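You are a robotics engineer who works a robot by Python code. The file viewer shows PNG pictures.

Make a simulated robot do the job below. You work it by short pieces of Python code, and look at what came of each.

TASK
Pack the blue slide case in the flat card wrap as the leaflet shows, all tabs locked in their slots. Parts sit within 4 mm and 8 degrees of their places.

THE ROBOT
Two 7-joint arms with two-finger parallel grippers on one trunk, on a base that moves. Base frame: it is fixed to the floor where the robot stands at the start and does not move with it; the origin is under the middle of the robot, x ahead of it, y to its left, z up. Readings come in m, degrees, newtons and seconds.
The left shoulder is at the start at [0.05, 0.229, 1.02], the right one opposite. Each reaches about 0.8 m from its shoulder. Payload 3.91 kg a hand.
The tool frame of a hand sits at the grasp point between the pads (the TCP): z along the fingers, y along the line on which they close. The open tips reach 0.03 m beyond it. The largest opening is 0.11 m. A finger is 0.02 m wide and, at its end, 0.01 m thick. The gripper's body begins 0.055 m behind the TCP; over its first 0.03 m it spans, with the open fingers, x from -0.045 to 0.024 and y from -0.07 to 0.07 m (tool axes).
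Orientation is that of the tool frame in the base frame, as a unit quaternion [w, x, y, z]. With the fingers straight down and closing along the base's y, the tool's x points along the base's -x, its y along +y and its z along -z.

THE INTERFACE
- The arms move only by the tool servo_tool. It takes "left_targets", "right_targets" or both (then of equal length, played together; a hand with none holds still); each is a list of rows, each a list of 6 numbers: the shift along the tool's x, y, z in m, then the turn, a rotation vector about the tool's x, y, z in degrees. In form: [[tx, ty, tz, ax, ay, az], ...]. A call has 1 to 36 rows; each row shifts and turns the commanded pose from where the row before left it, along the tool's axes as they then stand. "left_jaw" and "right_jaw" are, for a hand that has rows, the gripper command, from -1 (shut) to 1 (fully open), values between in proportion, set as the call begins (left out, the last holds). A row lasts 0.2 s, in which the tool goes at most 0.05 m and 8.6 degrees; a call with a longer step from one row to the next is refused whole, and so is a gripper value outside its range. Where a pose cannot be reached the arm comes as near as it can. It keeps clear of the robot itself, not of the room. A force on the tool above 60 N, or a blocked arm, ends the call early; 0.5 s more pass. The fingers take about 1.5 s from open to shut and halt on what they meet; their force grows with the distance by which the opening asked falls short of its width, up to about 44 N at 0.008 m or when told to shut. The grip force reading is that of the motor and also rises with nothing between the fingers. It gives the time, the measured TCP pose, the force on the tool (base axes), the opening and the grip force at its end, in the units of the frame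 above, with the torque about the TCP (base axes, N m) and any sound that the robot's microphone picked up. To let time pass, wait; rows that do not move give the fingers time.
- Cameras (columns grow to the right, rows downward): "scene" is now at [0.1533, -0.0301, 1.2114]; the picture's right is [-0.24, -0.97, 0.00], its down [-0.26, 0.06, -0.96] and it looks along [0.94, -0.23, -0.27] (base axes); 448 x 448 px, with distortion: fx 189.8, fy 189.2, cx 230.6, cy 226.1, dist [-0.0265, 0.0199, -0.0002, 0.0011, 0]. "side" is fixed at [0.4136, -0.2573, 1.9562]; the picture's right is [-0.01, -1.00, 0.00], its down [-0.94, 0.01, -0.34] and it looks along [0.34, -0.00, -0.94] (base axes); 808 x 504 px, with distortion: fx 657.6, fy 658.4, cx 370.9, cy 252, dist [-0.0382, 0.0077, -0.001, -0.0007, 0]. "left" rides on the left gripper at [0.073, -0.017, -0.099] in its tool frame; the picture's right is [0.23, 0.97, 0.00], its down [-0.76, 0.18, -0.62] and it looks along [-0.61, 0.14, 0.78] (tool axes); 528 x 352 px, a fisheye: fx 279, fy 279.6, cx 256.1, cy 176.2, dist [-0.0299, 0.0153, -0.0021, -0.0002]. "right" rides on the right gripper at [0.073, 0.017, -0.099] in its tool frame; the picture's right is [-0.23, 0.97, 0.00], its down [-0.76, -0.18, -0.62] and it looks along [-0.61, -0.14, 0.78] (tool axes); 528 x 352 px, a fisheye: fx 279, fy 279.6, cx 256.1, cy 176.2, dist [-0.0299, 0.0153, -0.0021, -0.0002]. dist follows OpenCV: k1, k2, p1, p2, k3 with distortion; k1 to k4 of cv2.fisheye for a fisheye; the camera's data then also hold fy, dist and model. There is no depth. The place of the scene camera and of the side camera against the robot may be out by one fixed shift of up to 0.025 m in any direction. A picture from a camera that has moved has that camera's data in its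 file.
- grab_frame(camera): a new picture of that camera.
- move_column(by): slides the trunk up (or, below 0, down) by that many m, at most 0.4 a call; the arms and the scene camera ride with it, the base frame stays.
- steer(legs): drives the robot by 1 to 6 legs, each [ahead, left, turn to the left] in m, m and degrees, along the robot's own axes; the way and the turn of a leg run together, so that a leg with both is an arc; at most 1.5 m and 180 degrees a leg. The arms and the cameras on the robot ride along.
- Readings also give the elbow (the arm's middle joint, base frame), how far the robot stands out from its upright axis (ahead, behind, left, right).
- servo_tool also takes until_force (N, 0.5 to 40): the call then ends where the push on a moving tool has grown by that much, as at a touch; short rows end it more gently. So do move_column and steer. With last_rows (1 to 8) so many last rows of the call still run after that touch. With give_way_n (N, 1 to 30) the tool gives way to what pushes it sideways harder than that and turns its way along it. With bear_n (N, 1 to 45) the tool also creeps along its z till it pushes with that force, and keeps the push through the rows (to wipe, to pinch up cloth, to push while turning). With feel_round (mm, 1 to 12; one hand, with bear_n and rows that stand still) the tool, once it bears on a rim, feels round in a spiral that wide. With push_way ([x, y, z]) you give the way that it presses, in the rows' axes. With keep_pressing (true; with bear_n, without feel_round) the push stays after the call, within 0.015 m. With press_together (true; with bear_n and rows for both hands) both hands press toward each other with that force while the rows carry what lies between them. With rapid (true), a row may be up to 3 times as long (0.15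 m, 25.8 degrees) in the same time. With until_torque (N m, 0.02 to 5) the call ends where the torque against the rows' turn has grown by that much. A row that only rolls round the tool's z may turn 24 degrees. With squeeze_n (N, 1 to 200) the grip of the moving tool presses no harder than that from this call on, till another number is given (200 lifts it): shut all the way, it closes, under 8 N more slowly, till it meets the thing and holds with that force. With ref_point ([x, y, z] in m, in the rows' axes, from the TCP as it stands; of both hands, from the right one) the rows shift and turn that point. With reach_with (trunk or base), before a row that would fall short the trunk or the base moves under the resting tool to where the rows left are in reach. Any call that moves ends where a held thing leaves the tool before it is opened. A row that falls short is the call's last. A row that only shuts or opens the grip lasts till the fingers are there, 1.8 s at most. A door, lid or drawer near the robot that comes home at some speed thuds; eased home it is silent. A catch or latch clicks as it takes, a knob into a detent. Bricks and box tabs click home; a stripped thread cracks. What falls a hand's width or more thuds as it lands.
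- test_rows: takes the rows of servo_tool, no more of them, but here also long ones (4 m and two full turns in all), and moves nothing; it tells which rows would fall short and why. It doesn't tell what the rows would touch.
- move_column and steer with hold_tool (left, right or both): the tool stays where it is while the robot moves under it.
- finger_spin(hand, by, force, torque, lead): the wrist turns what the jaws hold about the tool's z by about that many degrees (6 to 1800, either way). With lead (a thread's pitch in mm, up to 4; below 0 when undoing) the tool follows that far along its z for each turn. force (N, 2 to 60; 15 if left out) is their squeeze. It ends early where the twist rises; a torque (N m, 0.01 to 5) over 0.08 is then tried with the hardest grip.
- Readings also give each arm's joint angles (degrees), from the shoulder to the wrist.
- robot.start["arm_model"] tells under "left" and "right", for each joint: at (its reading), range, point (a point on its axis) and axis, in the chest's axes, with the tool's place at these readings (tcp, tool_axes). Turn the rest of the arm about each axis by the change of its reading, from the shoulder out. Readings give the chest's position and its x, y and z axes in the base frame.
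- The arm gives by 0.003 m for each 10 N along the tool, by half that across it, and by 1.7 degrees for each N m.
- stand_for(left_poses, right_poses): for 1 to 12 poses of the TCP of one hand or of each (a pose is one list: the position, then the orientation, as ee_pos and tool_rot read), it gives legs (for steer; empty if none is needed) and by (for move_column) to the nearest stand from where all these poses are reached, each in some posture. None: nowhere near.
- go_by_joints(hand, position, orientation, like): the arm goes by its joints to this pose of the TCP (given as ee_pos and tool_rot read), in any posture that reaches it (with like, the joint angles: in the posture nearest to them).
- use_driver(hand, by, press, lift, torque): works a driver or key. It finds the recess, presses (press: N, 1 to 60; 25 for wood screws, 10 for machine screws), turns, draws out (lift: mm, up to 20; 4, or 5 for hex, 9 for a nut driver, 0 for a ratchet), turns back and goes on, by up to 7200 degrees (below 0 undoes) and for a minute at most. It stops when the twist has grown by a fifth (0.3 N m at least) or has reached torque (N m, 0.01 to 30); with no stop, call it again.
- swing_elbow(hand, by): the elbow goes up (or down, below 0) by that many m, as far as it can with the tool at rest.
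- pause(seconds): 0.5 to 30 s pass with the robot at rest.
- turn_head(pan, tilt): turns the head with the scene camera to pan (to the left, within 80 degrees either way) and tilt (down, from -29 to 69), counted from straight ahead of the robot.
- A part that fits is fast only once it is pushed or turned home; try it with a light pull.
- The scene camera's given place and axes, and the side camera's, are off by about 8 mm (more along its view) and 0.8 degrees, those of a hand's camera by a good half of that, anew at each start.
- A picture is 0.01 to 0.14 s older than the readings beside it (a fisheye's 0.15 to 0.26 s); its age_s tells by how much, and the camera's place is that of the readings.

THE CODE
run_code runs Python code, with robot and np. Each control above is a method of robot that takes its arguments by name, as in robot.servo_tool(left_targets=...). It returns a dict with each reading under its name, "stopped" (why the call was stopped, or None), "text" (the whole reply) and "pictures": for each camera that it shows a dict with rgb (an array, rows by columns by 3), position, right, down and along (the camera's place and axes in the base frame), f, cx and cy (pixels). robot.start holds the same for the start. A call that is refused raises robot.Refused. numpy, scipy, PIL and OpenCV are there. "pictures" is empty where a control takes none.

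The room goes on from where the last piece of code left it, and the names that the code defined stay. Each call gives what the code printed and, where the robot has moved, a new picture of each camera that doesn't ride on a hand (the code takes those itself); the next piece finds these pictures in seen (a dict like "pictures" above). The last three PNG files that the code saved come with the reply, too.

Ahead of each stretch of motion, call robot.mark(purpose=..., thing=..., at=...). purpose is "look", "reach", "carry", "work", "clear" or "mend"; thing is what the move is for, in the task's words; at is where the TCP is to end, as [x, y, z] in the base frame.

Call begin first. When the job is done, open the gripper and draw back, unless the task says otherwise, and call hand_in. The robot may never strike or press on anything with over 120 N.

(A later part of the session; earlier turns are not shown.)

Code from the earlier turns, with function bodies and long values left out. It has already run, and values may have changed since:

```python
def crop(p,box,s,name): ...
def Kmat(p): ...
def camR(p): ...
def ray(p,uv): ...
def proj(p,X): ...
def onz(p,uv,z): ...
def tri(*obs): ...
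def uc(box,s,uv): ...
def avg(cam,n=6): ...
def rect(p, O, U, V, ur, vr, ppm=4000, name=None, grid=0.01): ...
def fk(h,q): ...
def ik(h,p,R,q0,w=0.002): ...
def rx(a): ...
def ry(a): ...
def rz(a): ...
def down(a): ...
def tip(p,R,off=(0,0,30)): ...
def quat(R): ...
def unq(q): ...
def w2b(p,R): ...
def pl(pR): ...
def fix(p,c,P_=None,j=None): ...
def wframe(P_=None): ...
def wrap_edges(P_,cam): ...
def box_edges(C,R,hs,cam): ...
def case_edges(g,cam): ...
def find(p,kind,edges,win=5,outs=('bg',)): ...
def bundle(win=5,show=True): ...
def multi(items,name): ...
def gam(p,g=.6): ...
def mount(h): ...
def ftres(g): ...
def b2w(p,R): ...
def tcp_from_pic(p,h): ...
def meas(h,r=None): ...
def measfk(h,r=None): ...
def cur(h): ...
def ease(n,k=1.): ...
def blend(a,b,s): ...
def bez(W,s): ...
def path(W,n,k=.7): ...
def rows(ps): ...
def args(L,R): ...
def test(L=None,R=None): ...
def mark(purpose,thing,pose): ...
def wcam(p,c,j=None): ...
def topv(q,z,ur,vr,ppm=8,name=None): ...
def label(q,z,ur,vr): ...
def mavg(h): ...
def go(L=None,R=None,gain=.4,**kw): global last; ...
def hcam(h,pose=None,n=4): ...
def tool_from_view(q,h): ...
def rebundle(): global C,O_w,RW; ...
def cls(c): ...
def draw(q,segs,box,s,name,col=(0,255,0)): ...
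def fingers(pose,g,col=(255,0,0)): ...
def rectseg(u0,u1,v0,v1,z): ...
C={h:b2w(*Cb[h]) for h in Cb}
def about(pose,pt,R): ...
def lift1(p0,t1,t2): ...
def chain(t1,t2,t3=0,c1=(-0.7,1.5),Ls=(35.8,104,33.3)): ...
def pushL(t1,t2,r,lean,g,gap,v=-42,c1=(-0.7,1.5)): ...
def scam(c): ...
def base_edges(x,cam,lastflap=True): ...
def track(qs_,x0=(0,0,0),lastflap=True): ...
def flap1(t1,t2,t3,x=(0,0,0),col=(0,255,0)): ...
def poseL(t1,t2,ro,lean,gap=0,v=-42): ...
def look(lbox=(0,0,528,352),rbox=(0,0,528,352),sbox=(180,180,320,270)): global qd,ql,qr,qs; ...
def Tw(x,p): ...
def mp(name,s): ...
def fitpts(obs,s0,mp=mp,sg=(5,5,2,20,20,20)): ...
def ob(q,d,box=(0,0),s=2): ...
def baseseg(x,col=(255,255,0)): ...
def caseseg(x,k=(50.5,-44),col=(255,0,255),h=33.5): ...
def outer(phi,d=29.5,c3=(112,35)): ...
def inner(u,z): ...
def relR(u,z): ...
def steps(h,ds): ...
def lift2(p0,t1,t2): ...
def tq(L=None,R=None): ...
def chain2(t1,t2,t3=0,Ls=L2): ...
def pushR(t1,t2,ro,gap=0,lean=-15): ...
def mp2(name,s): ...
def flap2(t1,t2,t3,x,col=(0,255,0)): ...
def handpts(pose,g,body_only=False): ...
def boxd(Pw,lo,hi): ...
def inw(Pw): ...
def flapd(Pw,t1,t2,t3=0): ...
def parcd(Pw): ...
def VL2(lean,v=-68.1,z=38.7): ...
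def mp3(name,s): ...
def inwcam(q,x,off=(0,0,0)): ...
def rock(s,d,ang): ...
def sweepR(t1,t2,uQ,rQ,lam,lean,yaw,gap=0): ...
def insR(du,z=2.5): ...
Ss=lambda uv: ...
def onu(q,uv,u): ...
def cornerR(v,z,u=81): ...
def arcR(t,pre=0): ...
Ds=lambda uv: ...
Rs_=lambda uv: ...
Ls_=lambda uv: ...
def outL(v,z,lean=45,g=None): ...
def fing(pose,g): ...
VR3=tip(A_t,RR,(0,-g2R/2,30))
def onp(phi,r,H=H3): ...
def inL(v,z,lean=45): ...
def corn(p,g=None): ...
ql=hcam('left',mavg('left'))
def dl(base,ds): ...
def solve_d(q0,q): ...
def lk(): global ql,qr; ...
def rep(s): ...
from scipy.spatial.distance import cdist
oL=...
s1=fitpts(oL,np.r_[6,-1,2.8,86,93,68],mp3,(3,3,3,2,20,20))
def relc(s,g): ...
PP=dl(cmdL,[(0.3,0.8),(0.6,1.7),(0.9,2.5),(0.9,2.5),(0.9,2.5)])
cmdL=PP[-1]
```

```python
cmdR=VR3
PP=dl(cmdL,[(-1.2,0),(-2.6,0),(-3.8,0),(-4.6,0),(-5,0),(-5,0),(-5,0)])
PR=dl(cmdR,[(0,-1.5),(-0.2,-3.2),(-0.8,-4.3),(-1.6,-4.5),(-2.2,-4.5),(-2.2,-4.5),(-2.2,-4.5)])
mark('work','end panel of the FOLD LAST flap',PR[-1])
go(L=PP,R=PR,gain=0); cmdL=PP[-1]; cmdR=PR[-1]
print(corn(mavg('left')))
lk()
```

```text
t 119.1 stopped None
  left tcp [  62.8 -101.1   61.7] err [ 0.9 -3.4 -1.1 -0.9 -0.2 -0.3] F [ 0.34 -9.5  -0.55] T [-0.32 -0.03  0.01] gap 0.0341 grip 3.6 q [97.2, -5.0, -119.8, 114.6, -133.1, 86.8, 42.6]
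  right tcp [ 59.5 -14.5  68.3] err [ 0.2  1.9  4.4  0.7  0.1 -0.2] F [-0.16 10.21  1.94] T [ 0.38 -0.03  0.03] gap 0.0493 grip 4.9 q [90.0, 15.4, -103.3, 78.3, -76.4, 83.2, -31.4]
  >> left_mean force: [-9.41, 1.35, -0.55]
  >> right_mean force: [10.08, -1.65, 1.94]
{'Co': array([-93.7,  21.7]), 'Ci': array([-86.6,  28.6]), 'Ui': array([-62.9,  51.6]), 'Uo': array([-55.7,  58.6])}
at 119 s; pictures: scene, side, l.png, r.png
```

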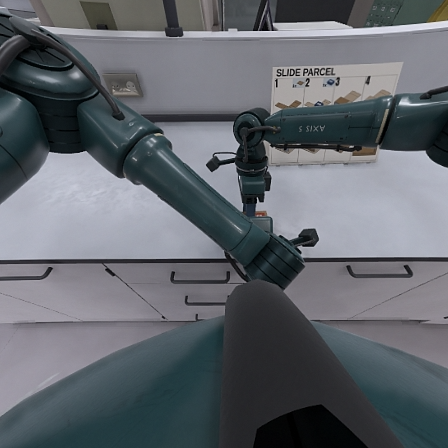

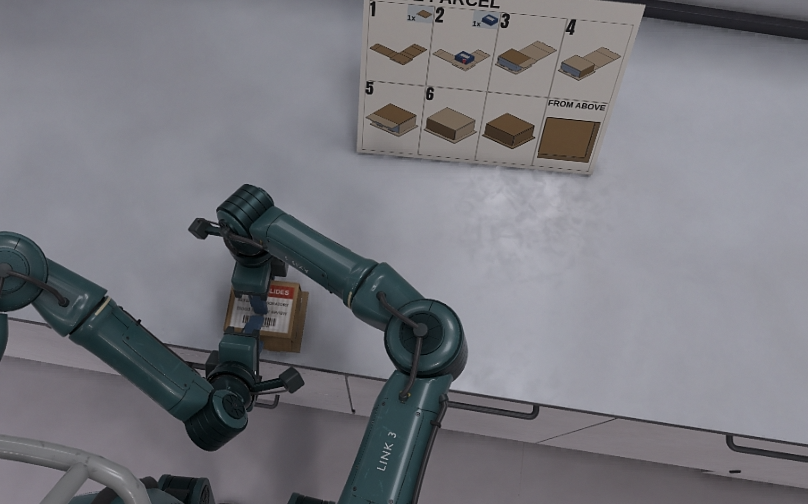

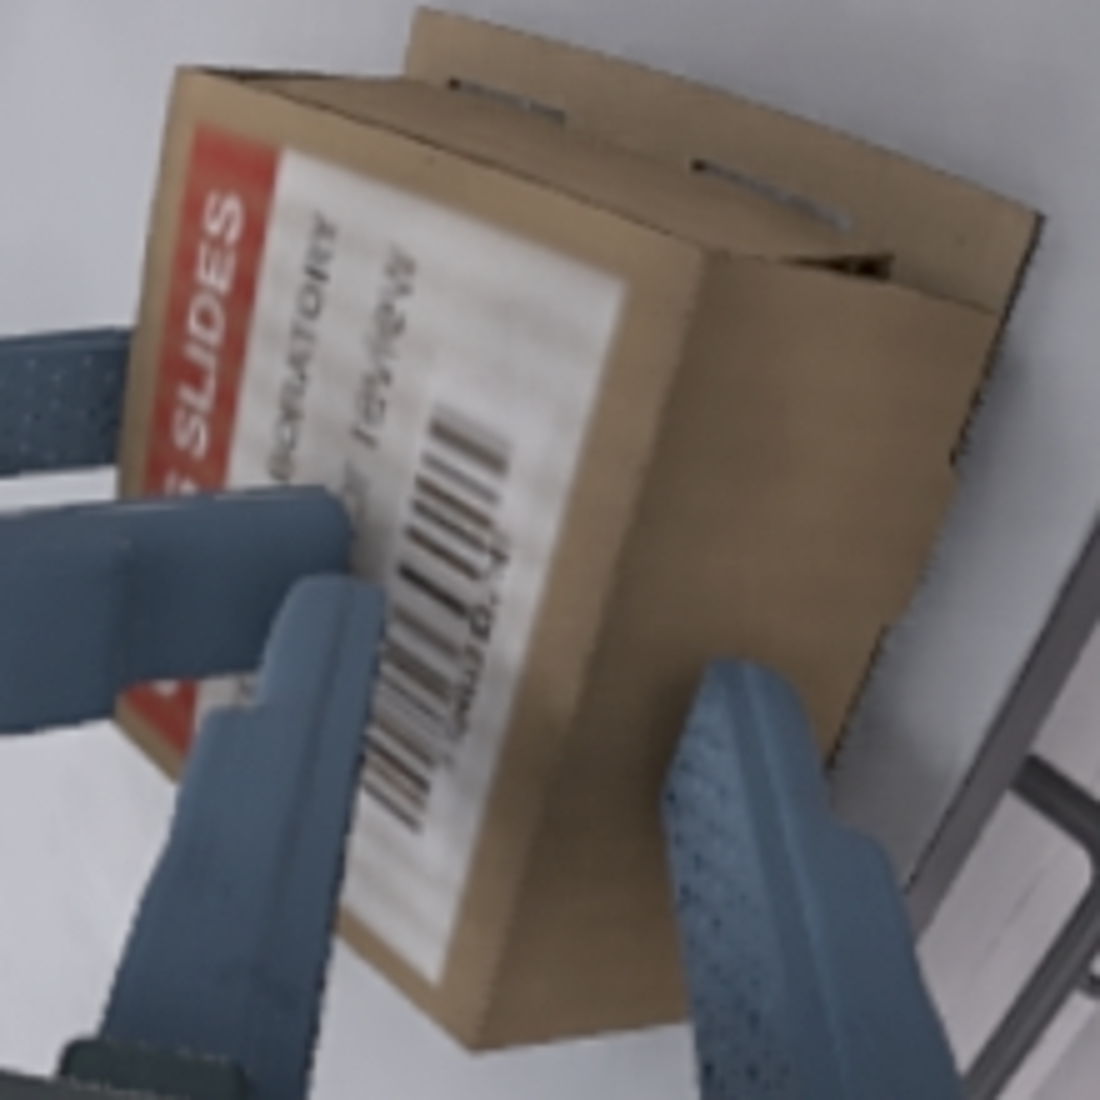

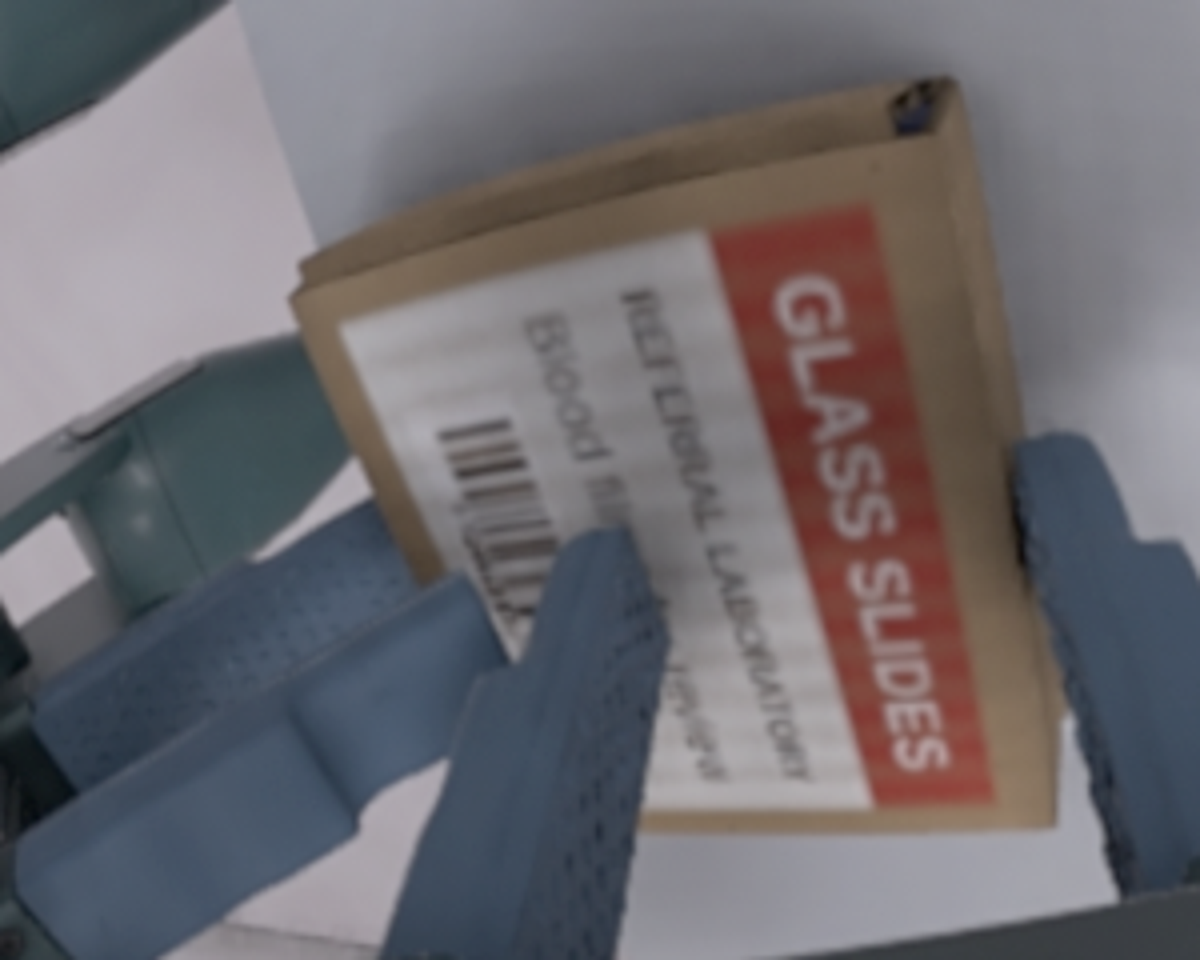

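```python
oL=ob(ql,dict(c2R=(178,69),c3R=(704,246),eR=(996,315),c2L=(112,716),bNR=(1038,212),c3L=(473,1049)),(150,0),5)
s1=fitpts(oL,np.r_[6,-3,2.8,86,93,68],mp3,(3,3,3,2,20,20)); rep(s1); relc(s1,34.1)
WX=np.array([6.2,-4.0,2.75]); RZ=rz(WX[2])
print(down(-90).round(2))
def sideL(v,z,lean=17,a=-90): return tip(Tw(WX,(51.5,v,z)),rz(WX[2])@rx(lean)@down(a),(-10,0,30))
Rup=dl(cmdR,[(3.0,8)])[-1]
print([inw(Rup[0]+Rup[1]@np.array([0,y,30])).round(1) for y in(-24.25,24.25)])
for lean in(12,16,20,25):
    Ls=[cmdL,sideL(-125,45,35,-25),sideL(-125,30,lean),sideL(-110,15,lean),sideL(-98,10,lean),sideL(-90,9,lean),sideL(-85,9,lean)]
    print(lean,cdist(handpts(Ls[-2],0,True),handpts(Rup,49)).min().round(1)); tq(L=Ls,R=[cmdR]+[Rup]*6)
```

```text
[ 6.1 -4.3  3.  86.5 93.5 68.8 -0.   0.1  0.8] res [ 0.   0.5 -0.2  0.7  0.2 -0.5 -1.6 -0.7  0.1 -0.3  0.1  0.2]
[array([1.8, 1.5]), array([ 4.2, 40.4]), array([-85.3,  40.5]), array([-98.8,   5.8])] phi 21.2 tab [-99.8   3. ]
Ci [ 51.8 -90.9  28.3] r 13.5 d 0.8
[[ 0. -1.  0.]
 [-1. -0.  0.]
 [ 0.  0. -1.]]
[array([ 52.5, -42.3,  48.1]), array([52.4,  5. , 37.2])]
12 16.3
    every row is in reach
16 22.1
    every row is in reach
20 29.5
    every row is in reach
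25 39.5
    every row is in reach
at 119 s; pictures: scene, side
```

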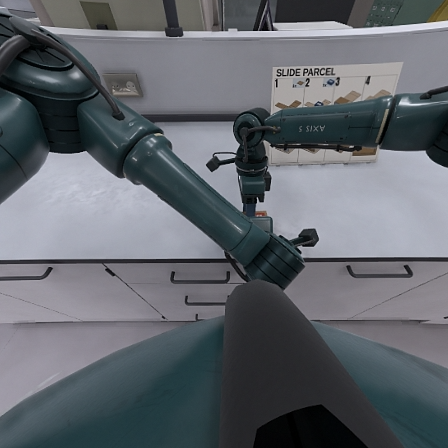

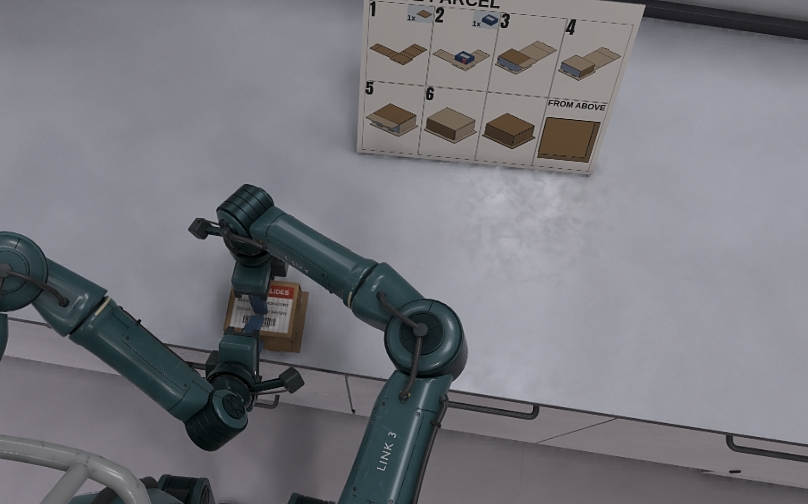

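```python
LEAN=15
Rup=dl(cmdR,[(3.5,7.5)])[-1]
endL=sideL(-133,27,LEAN)
n=15
se=ease(n,.55)
def tipc(p): return p[0]+p[1]@np.array([0,0,30])
T0,T1=tipc(cmdL),tipc(endL)
ctrl=[T0,T0+RZ@np.array([0,-48,8.]),T1+RZ@np.array([0,-14,26.]),T1]
def bz(W,s):
    W=list(W)
    while len(W)>1: W=[W[i]*(1-s)+W[i+1]*s for i in range(len(W)-1)]
    return W[0]
sr=np.r_[0,ease(n-1,.4)]
PP=[cmdL]+[tip(bz(ctrl,a),RZ@rx(45+(LEAN-45)*b)@down(-90*b)) for a,b in zip(se,sr)]
PR=dl(cmdR,[(3.5*a,7.5*b) for a,b in zip([.3,.7,1]+[1]*(n-3),[.15,.4,.65,.85,1]+[1]*(n-5))])
pan=np.array([(-84-r*np.sin(np.radians(f)),z-r*np.cos(np.radians(f))) for f in(45,52,58) for z in(45,53) for r in np.linspace(0,41,30)]+[(v,53+(v+84)*-.13) for v in range(-84,-40)])
for p,q in zip(PP,PR):
    hp=handpts(p,33); print(inw(tipc(p)).round(1), cdist(inw(hp)[:,1:],pan).min().round(1), cdist(hp,handpts(q,49)).min().round(1), inw(hp)[:,2].min().round(1))
test(L=PP,R=PR)
```

```text
[ 51.1 -75.   41.6] 0.3 5.2 22.8
[ 51.1 -80.2  42.4] 0.2 11.0 23.7
[ 51.1 -86.8  43.4] 0.2 17.6 24.7
[ 51.1 -94.6  44.5] 0.4 25.2 26.0
[  51.1 -103.2   45.5] 1.3 32.8 27.4
[  51.2 -112.1   46.2] 8.0 41.0 28.9
[  51.2 -120.7   46.5] 13.8 44.8 30.4
[  51.3 -128.6   46.2] 17.9 47.3 31.5
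[  51.3 -135.2   45.1] 19.6 51.9 32.2
[  51.4 -140.3   43.2] 19.7 57.8 32.2
[  51.4 -143.7   40.6] 18.5 64.5 31.5
[  51.5 -145.5   37.5] 16.2 66.5 30.1
[  51.5 -145.8   33.9] 14.2 62.8 28.2
[  51.5 -145.2   30.4] 13.4 59.9 26.0
[  51.5 -144.    27.1] 13.8 58.0 23.7
[  51.5 -142.7   24.4] 14.7 56.8 21.8
left_targets 15 max step 0.0081 8.3
right_targets 15 max step 0.0023 0.0
every row is in reach
at 119 s; pictures: scene, side
```

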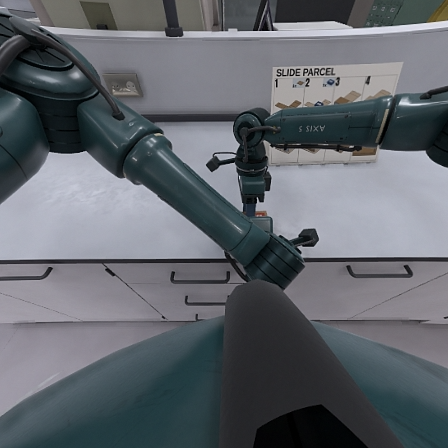

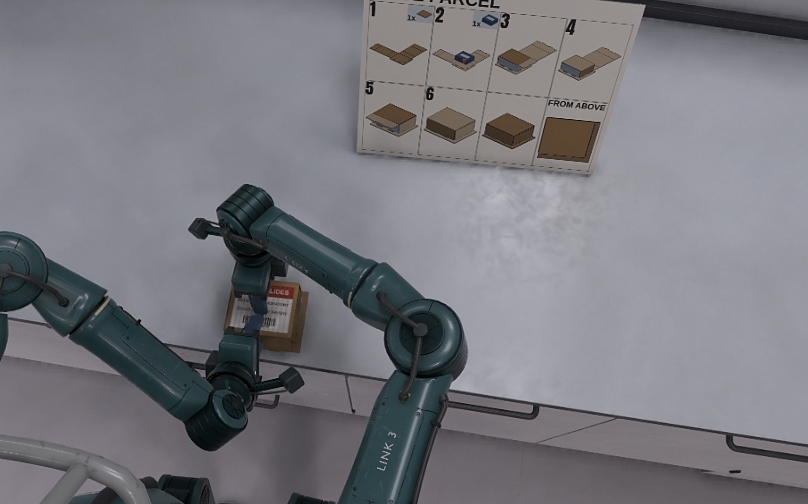

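```python
mark('mend','end panel of the FOLD LAST flap',PP[-1])
go(L=PP,R=PR,gain=0); cmdL=C['left']; cmdR=C['right']
ql=hcam('left',mavg('left')); qr=hcam('right',mavg('right'))
draw(ql,[],(0,0,528,352),2,'l.png'); _=draw(qr,[],(50,0,350,240),4,'r.png')
```

```text
t 122.6 stopped None
  left tcp [  65.4 -152.5   53.4] err [ 0.5 -0.7 -0.  -0.1 -0.3 -0.2] F [ 0.32 -0.65  0.3 ] T [ 0.02 -0.03  0.04] gap 0.033 grip 0.1 q [106.1, -3.2, -119.0, 113.0, -100.9, 63.1, -59.6]
  right tcp [ 59.3 -14.6  72. ] err [ 0.2 -1.7  0.6 -0.4 -0.  -0. ] F [0.49 1.21 0.2 ] T [ 0.   -0.02  0.02] gap 0.0485 grip 0.8 q [90.1, 15.0, -102.9, 77.3, -75.4, 84.5, -32.2]
at 123 s; pictures: scene, side, l.png, r.png
```

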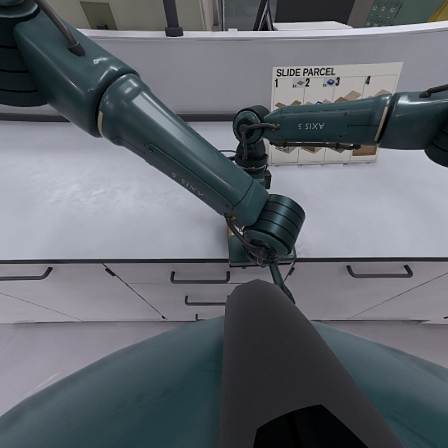

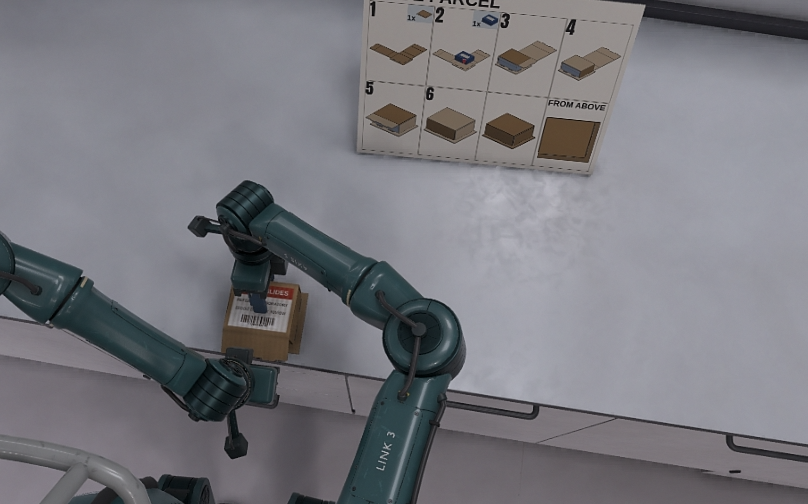

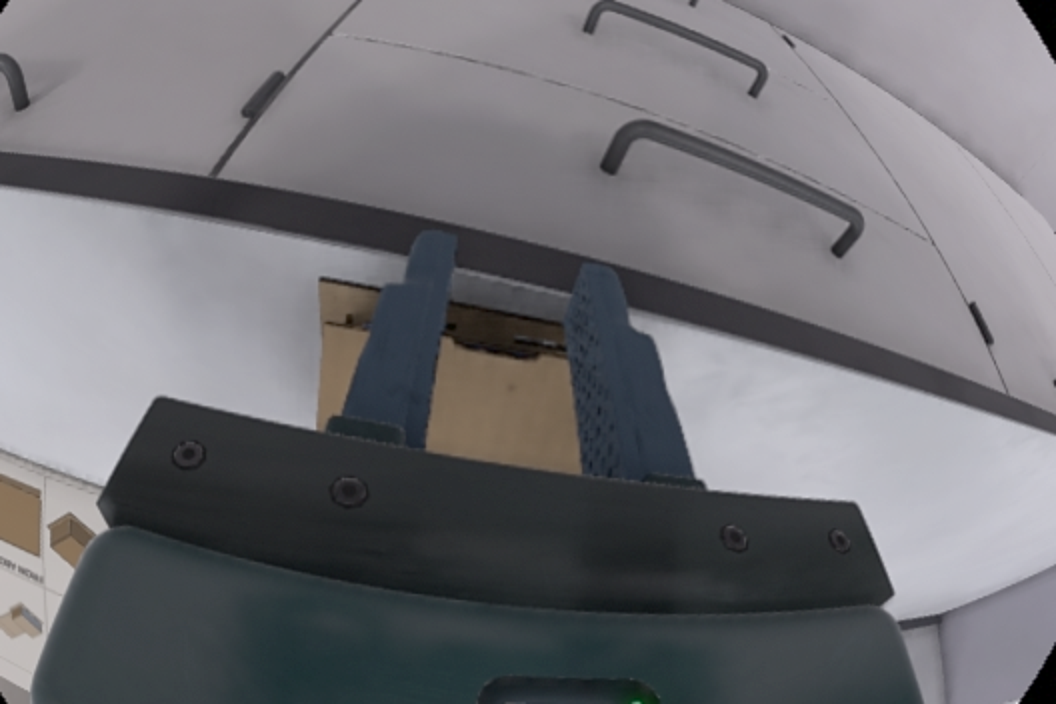

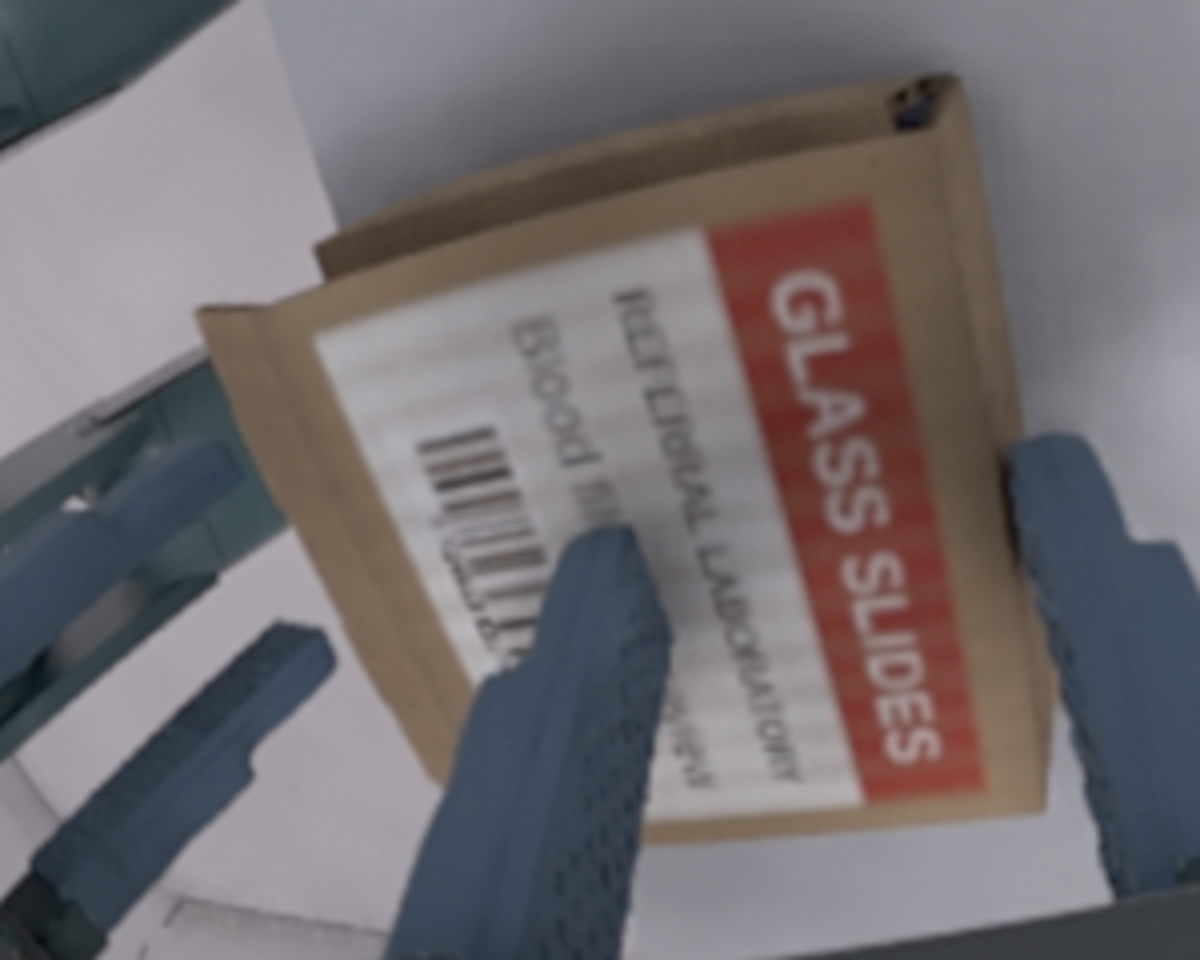

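```python
_=draw(ql,[],(145,115,305,245),7,'l.png')
qd=scam('side'); _=draw(qd,[],(210,270,320,380),9,'sd.png')
```

```text
at 123 s; pictures: l.png, sd.png
```

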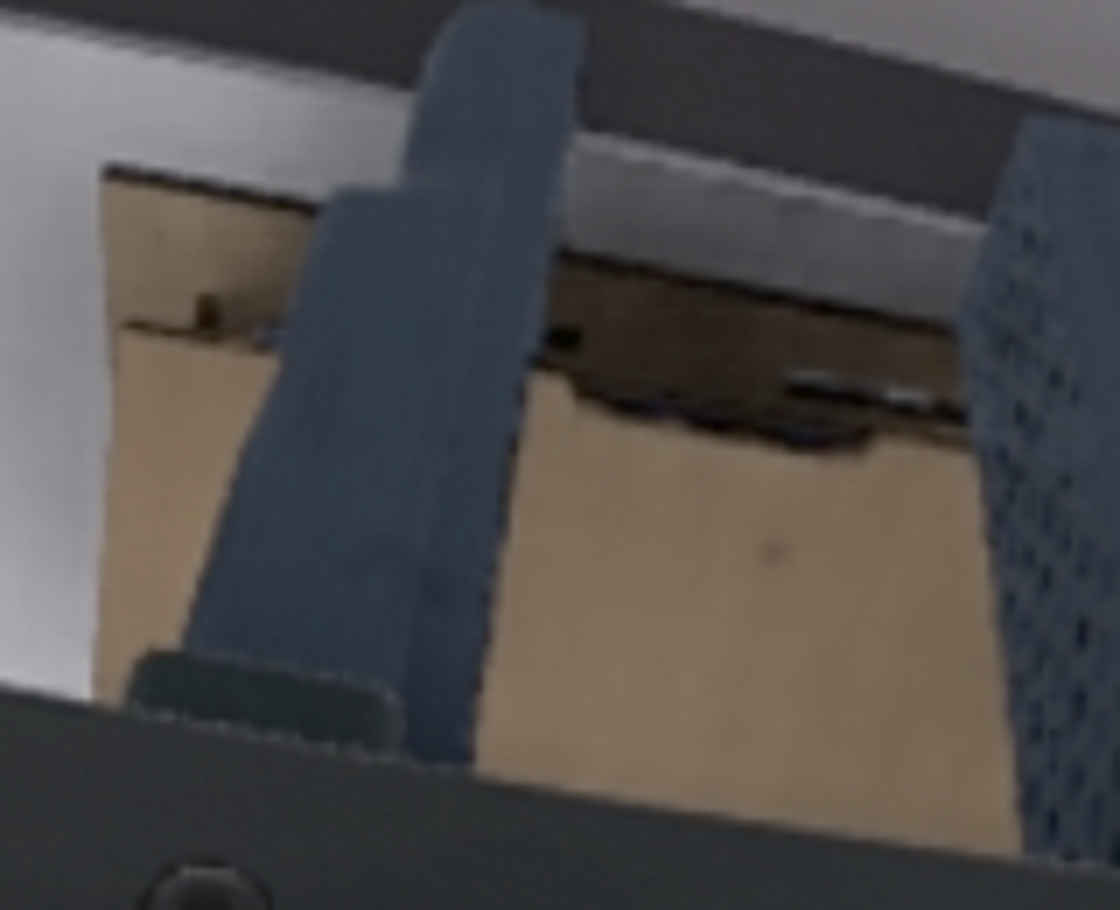

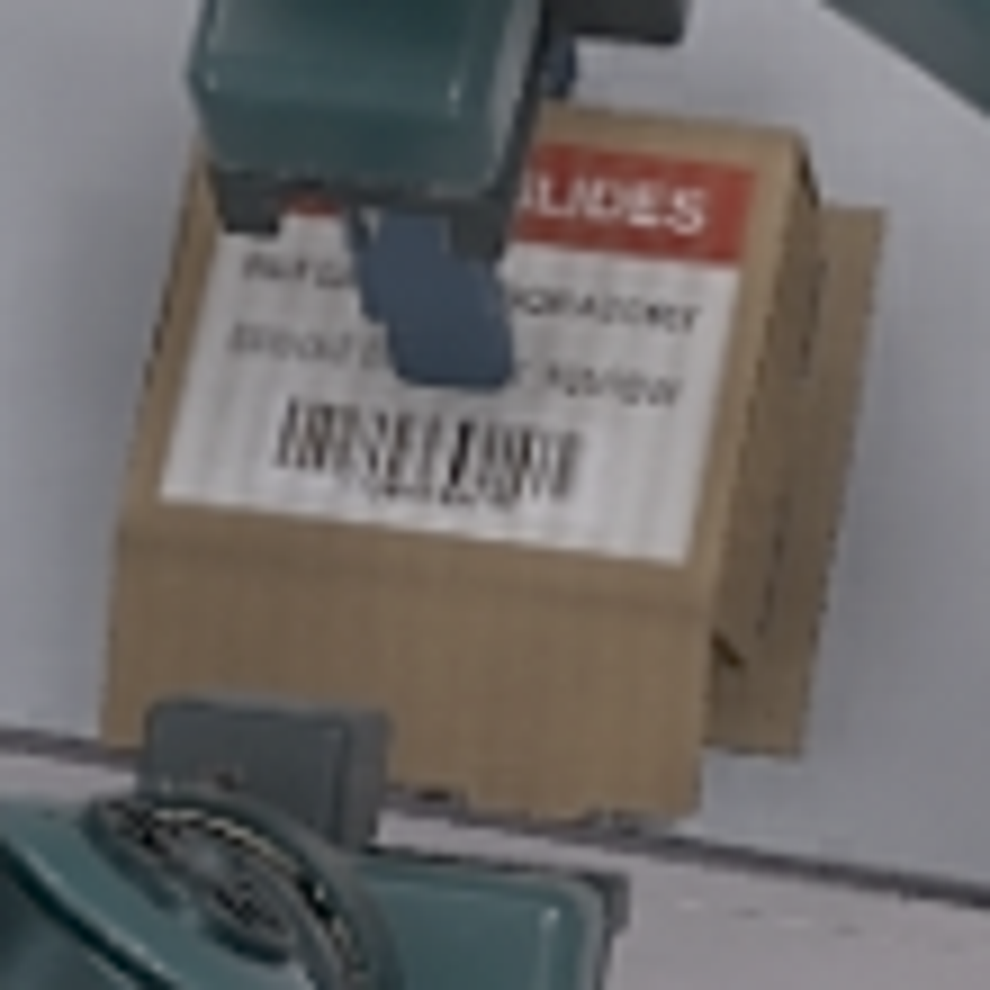

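```python
oL=ob(ql,dict(bNR=(103,180),eR=(120,331)),(145,115),7)
oR=ob(qr,dict(eL=(197,314),c3L=(262,315),c2R=(1043,811),c2L=(930,131),sNL=(320,246)),(50,0),4)
oS=ob(qd,dict(bNR=(803,750),bFR=(888,208),eR=(693,818),eL=(102,744),c2R=(798,130),c3R=(716,600)),(210,270),9)
s=fitpts(oL+oR+oS,np.r_[6,-6,2.8,86,86,42],mp3,(3,3,3,2,20,20)); rep(s)
def tabseg(s,col=(0,255,255)):
    ch=chain2(*s[3:6]); a=np.radians(s[3:6].sum()); d=np.array([np.cos(a),np.sin(a)]); no=1.4*np.array([np.sin(a),-np.cos(a)]); out=[]
    for u0,u1 in((18.5,38.5),(64.5,84.5)):
        pts=[(u0,*(ch[3]+no)),(u0,*(ch[3]+no+3*d)),(u1,*(ch[3]+no+3*d)),(u1,*(ch[3]+no))]
        out+=[(Tw(s[:3],pts[i]),Tw(s[:3],pts[i+1]),col) for i in range(3)]
    return out
sg_=flap2(*s[3:6],s[:3])+baseseg(s[:3])+tabseg(s)+fing(mavg('left'),33)
draw(ql,sg_,(145,115,305,245),7,'l.png'); _=draw(qr,sg_,(50,0,350,240),4,'r.png')
m=mavg('right'); print([((m[0]+m[1]@np.array([0,y,30])-[s[0],s[1],0])@rz(s[2])).round(1) for y in(-24.25,24.25)])
```

```text
[ 6.8 -4.4  2.4 88.  84.  38.2  0.4 -0.2 -0.1 -1.9  0.1  0.1  0.3 -0.   0. ] res [-0.3 -0.   0.1 -0.  -0.2 -0.2 -0.4 -0.3  0.2 -0.6  0.2  0.1 -0.   1.5 -0.   0.3  0.1 -0.6  0.3 -0.1 -0.3 -0.   0.4  0.  -0.2  0.5]
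[array([1.8, 1.5]), array([ 3.2, 40.5]), array([-85.4,  53. ]), array([-117.6,   34.4])] phi 59.9 tab [-120.2   32.9]
[array([ 52.3, -42.9,  48.5]), array([51.9,  4.3, 37.2])]
at 123 s; pictures: l.png, r.png
```

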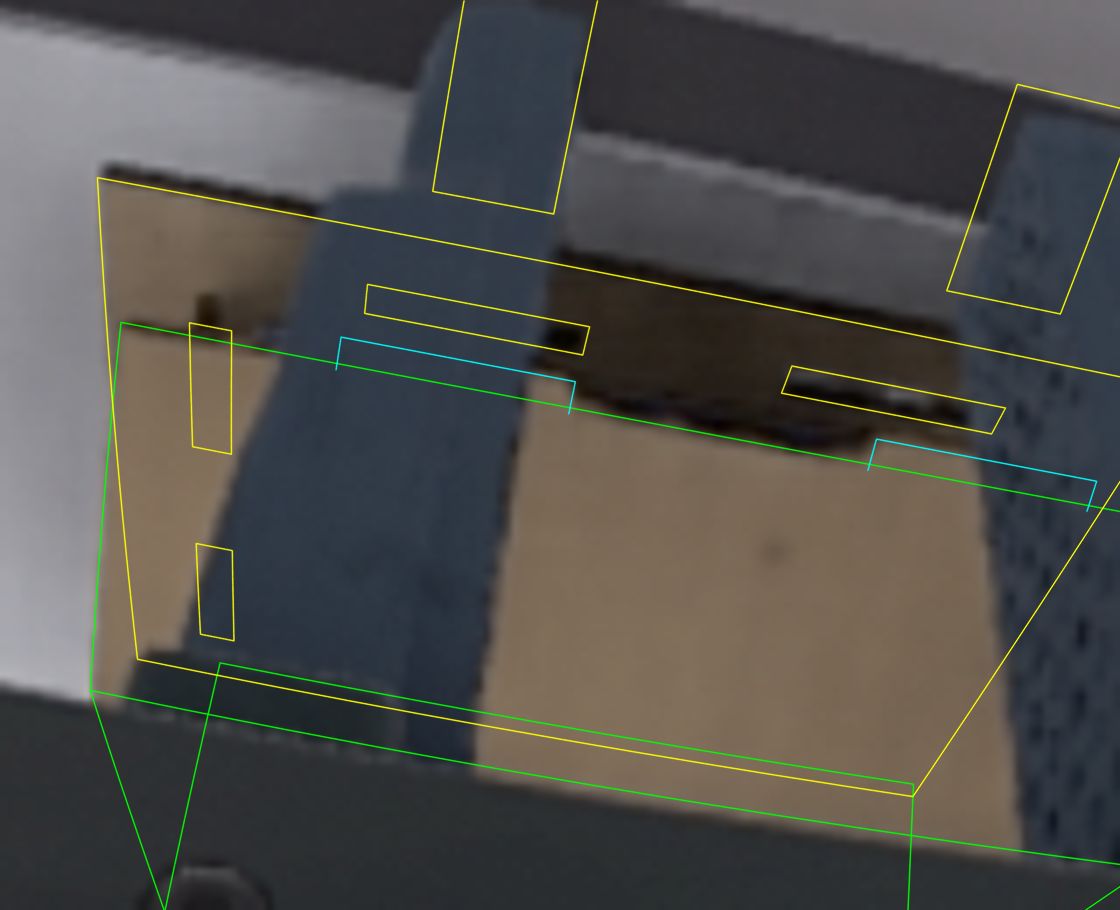

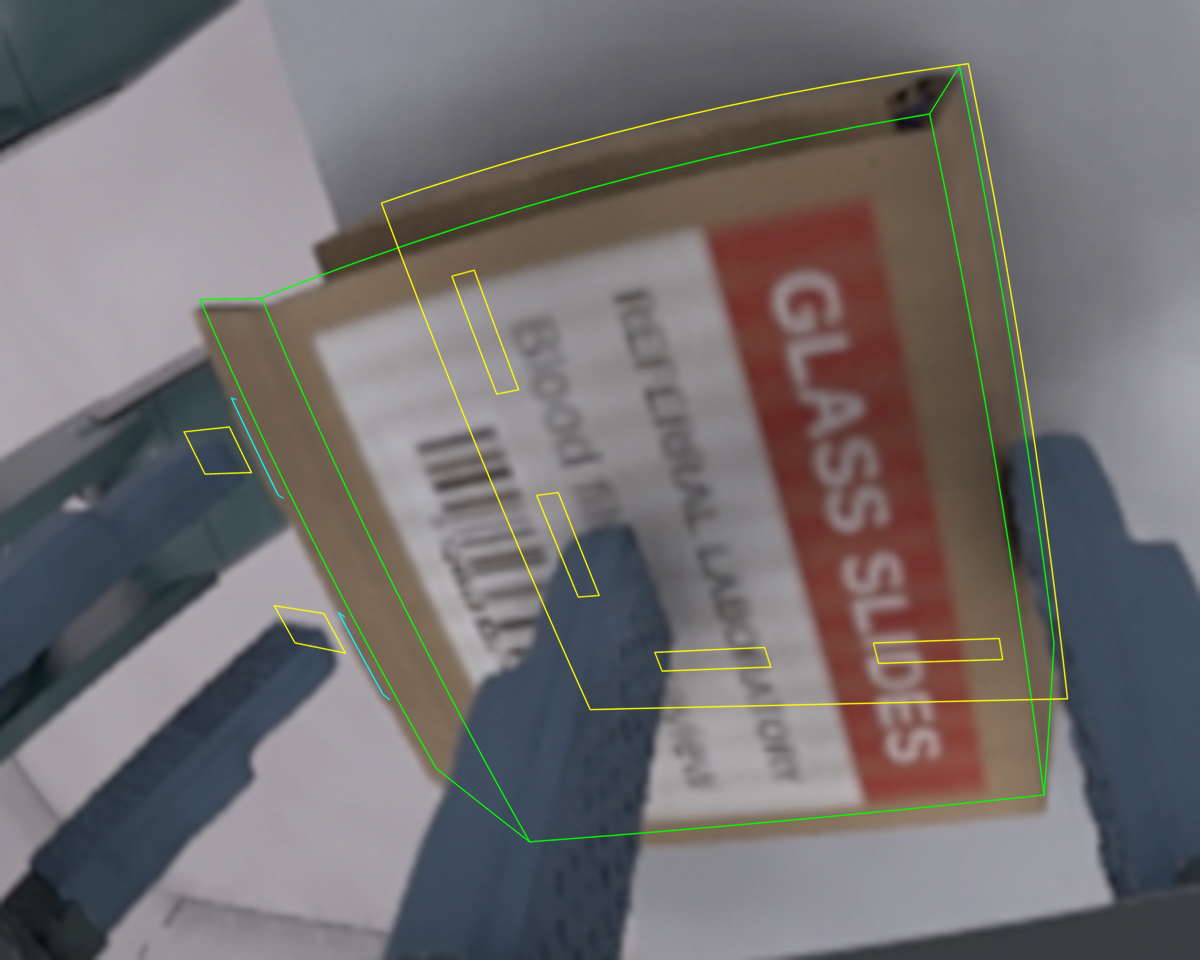

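```python
WX=np.array([6.5,-4.3,2.5]); RZ=rz(WX[2])
ov=6.; fd=np.array([np.sin(np.radians(LEAN)),-np.cos(np.radians(LEAN))])
pts=[(-130.5,27.8),(-126,29.4),(-121,30.5),(-117.2,29.9)]
for f,hz,cp in[(55,53,.5),(49,53,1.2),(42,53,1.9),(34.5,52.8,2.6),(27,52.4,3.0),(20,51.9,3.2),(14.5,51.4,3.2),(11,51,3.2),(9.8,50.9,3.2)]:
    pts.append(tuple(onp(f,37.2,np.array([-85.4,hz]))+ov*fd+[cp,0]))
print(np.round(pts,1))
PP=[cmdL]+[sideL(v,z,LEAN) for v,z in pts]
tq(L=PP)
mark('work','end panel of the FOLD LAST flap',PP[-1])
go(L=PP,left_jaw=-1,gain=0); cmdL=PP[-1]
def pc(s=None):
    m=mavg('left'); s=WX if s is None else s
    return ((m[0]+m[1]@np.array([-10,0,30])-[s[0],s[1],0])@rz(s[2])).round(1)
print(pc())
def lk():
    global ql,qr
    ql=hcam('left',mavg('left')); qr=hcam('right',mavg('right'))
    draw(ql,[],(125,90,385,245),5,'l.png'); draw(qr,[],(50,0,350,240),4,'r.png')
lk()
```

```text
[[-130.5   27.8]
 [-126.    29.4]
 [-121.    30.5]
 [-117.2   29.9]
 [-114.6   27. ]
 [-111.6   23.9]
 [-107.9   20.5]
 [-103.5   17.1]
 [ -99.    14.1]
 [ -94.7   11.6]
 [ -91.3    9.9]
 [ -89.1    9. ]
 [ -88.4    8.7]]
    every row is in reach
t 125.6 stopped None
  left tcp [  61.7 -107.7   35.2] err [-0.9  0.   0.1 -0.4 -0.3 -0. ] F [ 0.49 -3.87 -0.3 ] T [-0.09 -0.02 -0.02] gap 0.0001 grip 32.3 q [103.7, -1.8, -122.2, 105.3, -100.4, 59.6, -67.9]
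  right tcp [ 59.2 -13.4  72.6] err None F [-0.14  3.02  0.9 ] T [ 0.14  0.03 -0.03] gap 0.0489 grip 0.9 q [90.2, 15.1, -102.9, 77.5, -75.7, 84.2, -32.0]
[ 50.7 -88.5   8.7]
at 126 s; pictures: scene, side, l.png, r.png
```

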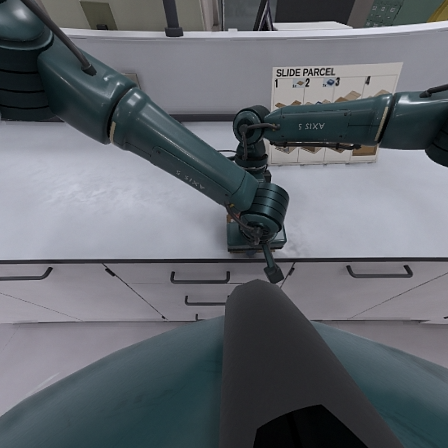

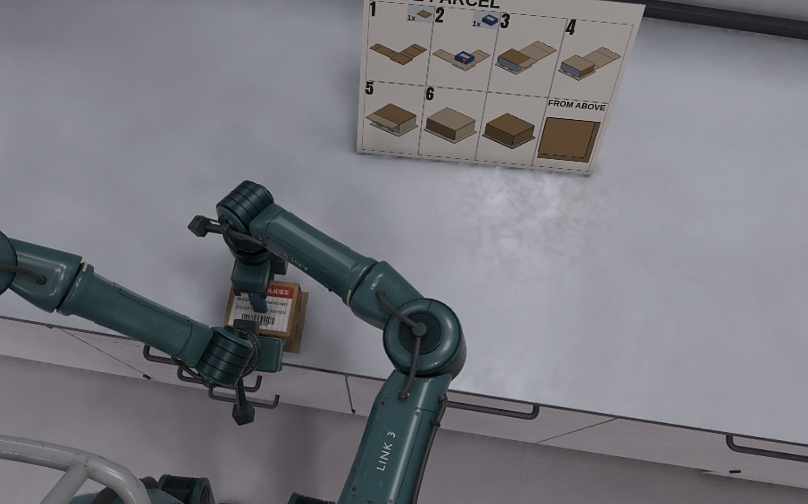

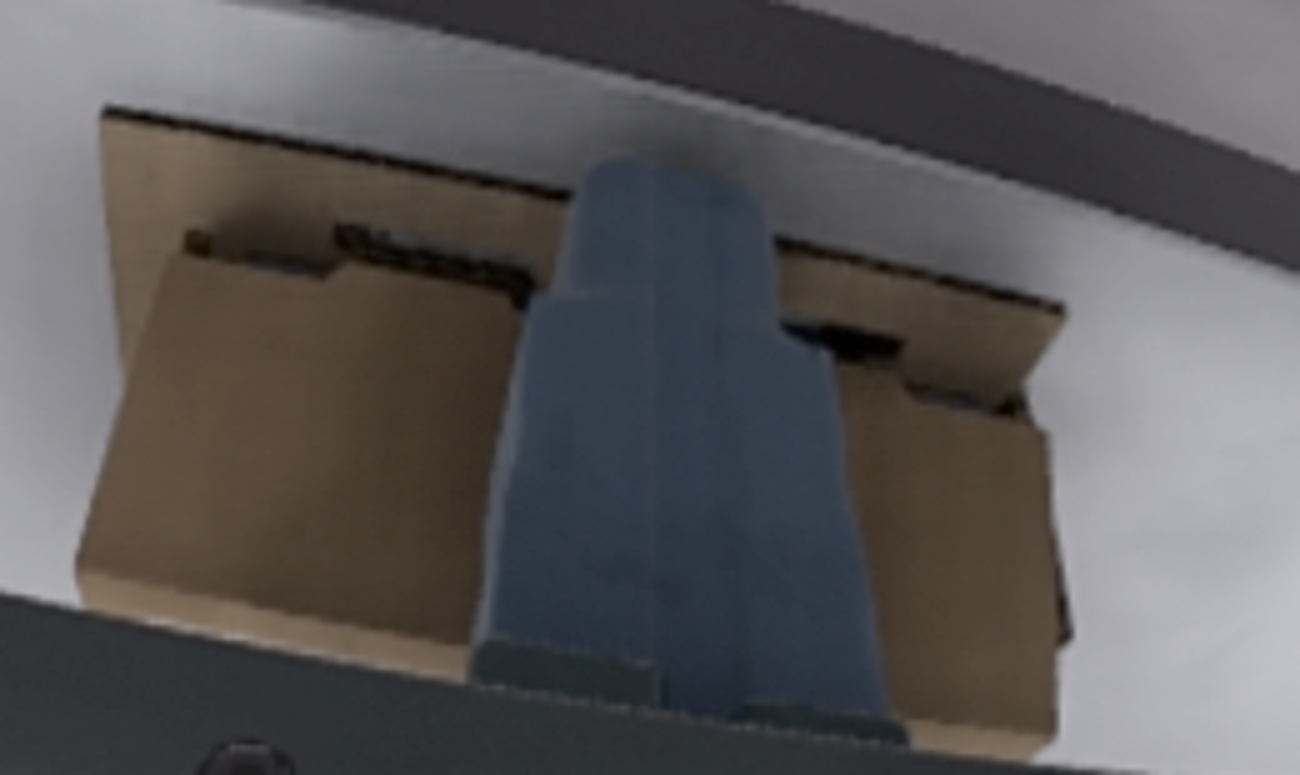

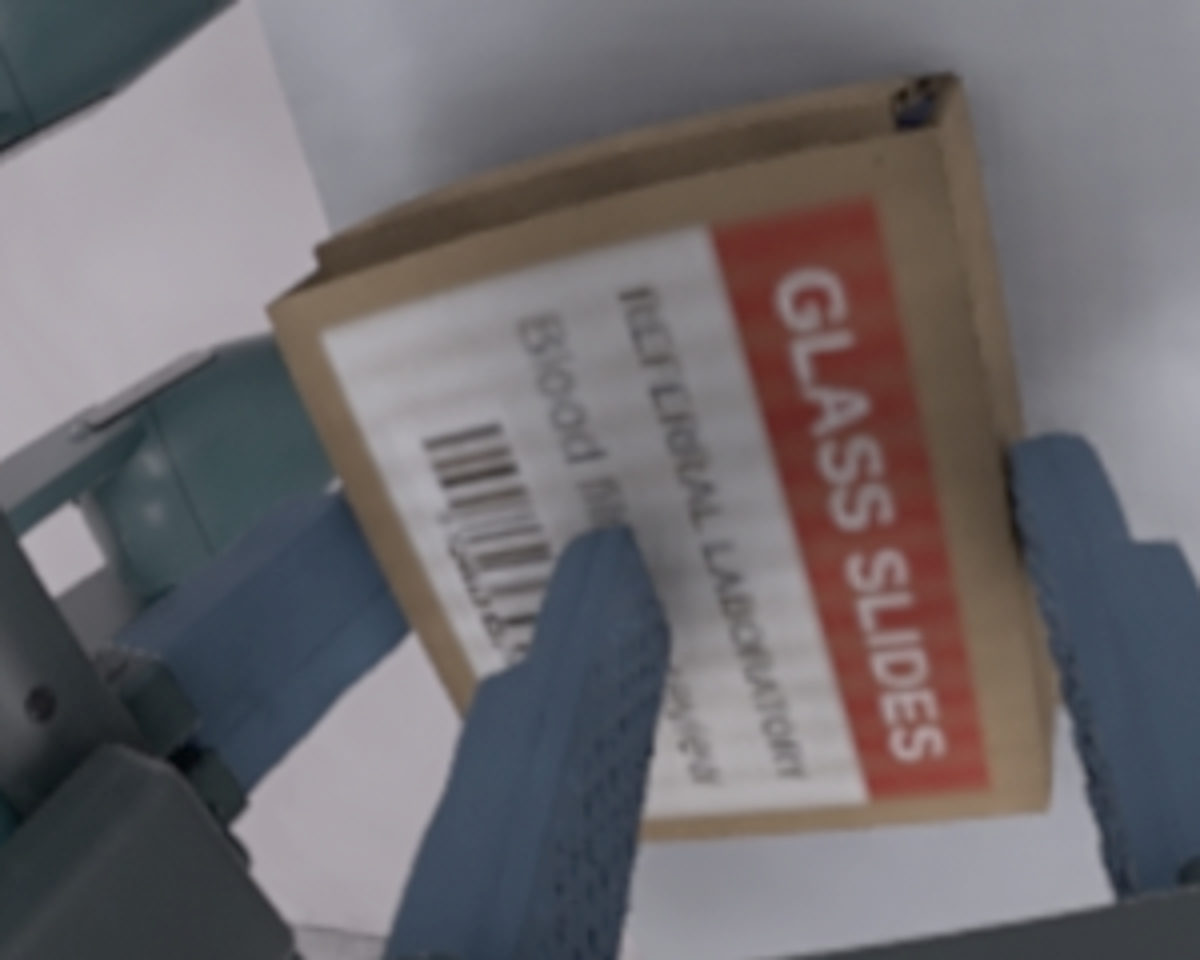

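```python
oL=ob(ql,dict(bNR=(99,117),bNL=(1066,318),eR=(171,255),eL=(1047,432),c3R=(77,570),c3L=(1057,738)),(125,90),5)
oR=ob(qr,dict(c3L=(270,311),c2R=(1046,811),c2L=(934,131),sNL=(322,247)),(50,0),4)
s=fitpts(oL+oR,np.r_[6,-3,2.5,87.5,85,88],mp3,(3,3,3,2,20,20)); rep(s); print(pc(s))
s1=fitpts(oL,np.r_[6,-3,2.5,87.5,85,88],mp3,(3,3,3,1,20,20)); rep(s1); print(pc(s1))
sg_=flap2(*s1[3:6],s1[:3])+baseseg(s1[:3])+tabseg(s1)+fing(mavg('left'),0)
_=draw(ql,sg_,(125,90,385,245),5,'l.png')
```

```text
[ 7.5 -1.6  2.1 88.7 84.5 91.5  0.7 -0.5 -0.3 -1.1  0.4 -0.6] res [ 0.1  0.1  0.2 -0.2  0.2  0.1 -0.2 -0.4 -0.5  0.1  0.1  0.  -0.5 -1.  -0.2 -0.4  0.5  0.1  0.2  0.8]
[array([1.8, 1.5]), array([ 2.7, 40.5]), array([-86.2,  51.1]), array([-89.6,  14. ])] phi 5.3 tab [-89.9  11.1]
[ 50.2 -90.8   8.7]
[ 6.8 -1.2  2.  88.  85.3 91.  -0.1 -0.1 -0.4] res [ 0.1 -0.   0.3 -0.1  0.4  0.  -0.2 -0.4 -0.3  0.2 -0.2  0.1]
[array([1.8, 1.5]), array([ 3.1, 40.5]), array([-85.8,  50.9]), array([-89.4,  13.8])] phi 5.7 tab [-89.7  10.9]
[ 51.1 -91.1   8.7]
at 126 s; pictures: l.png
```

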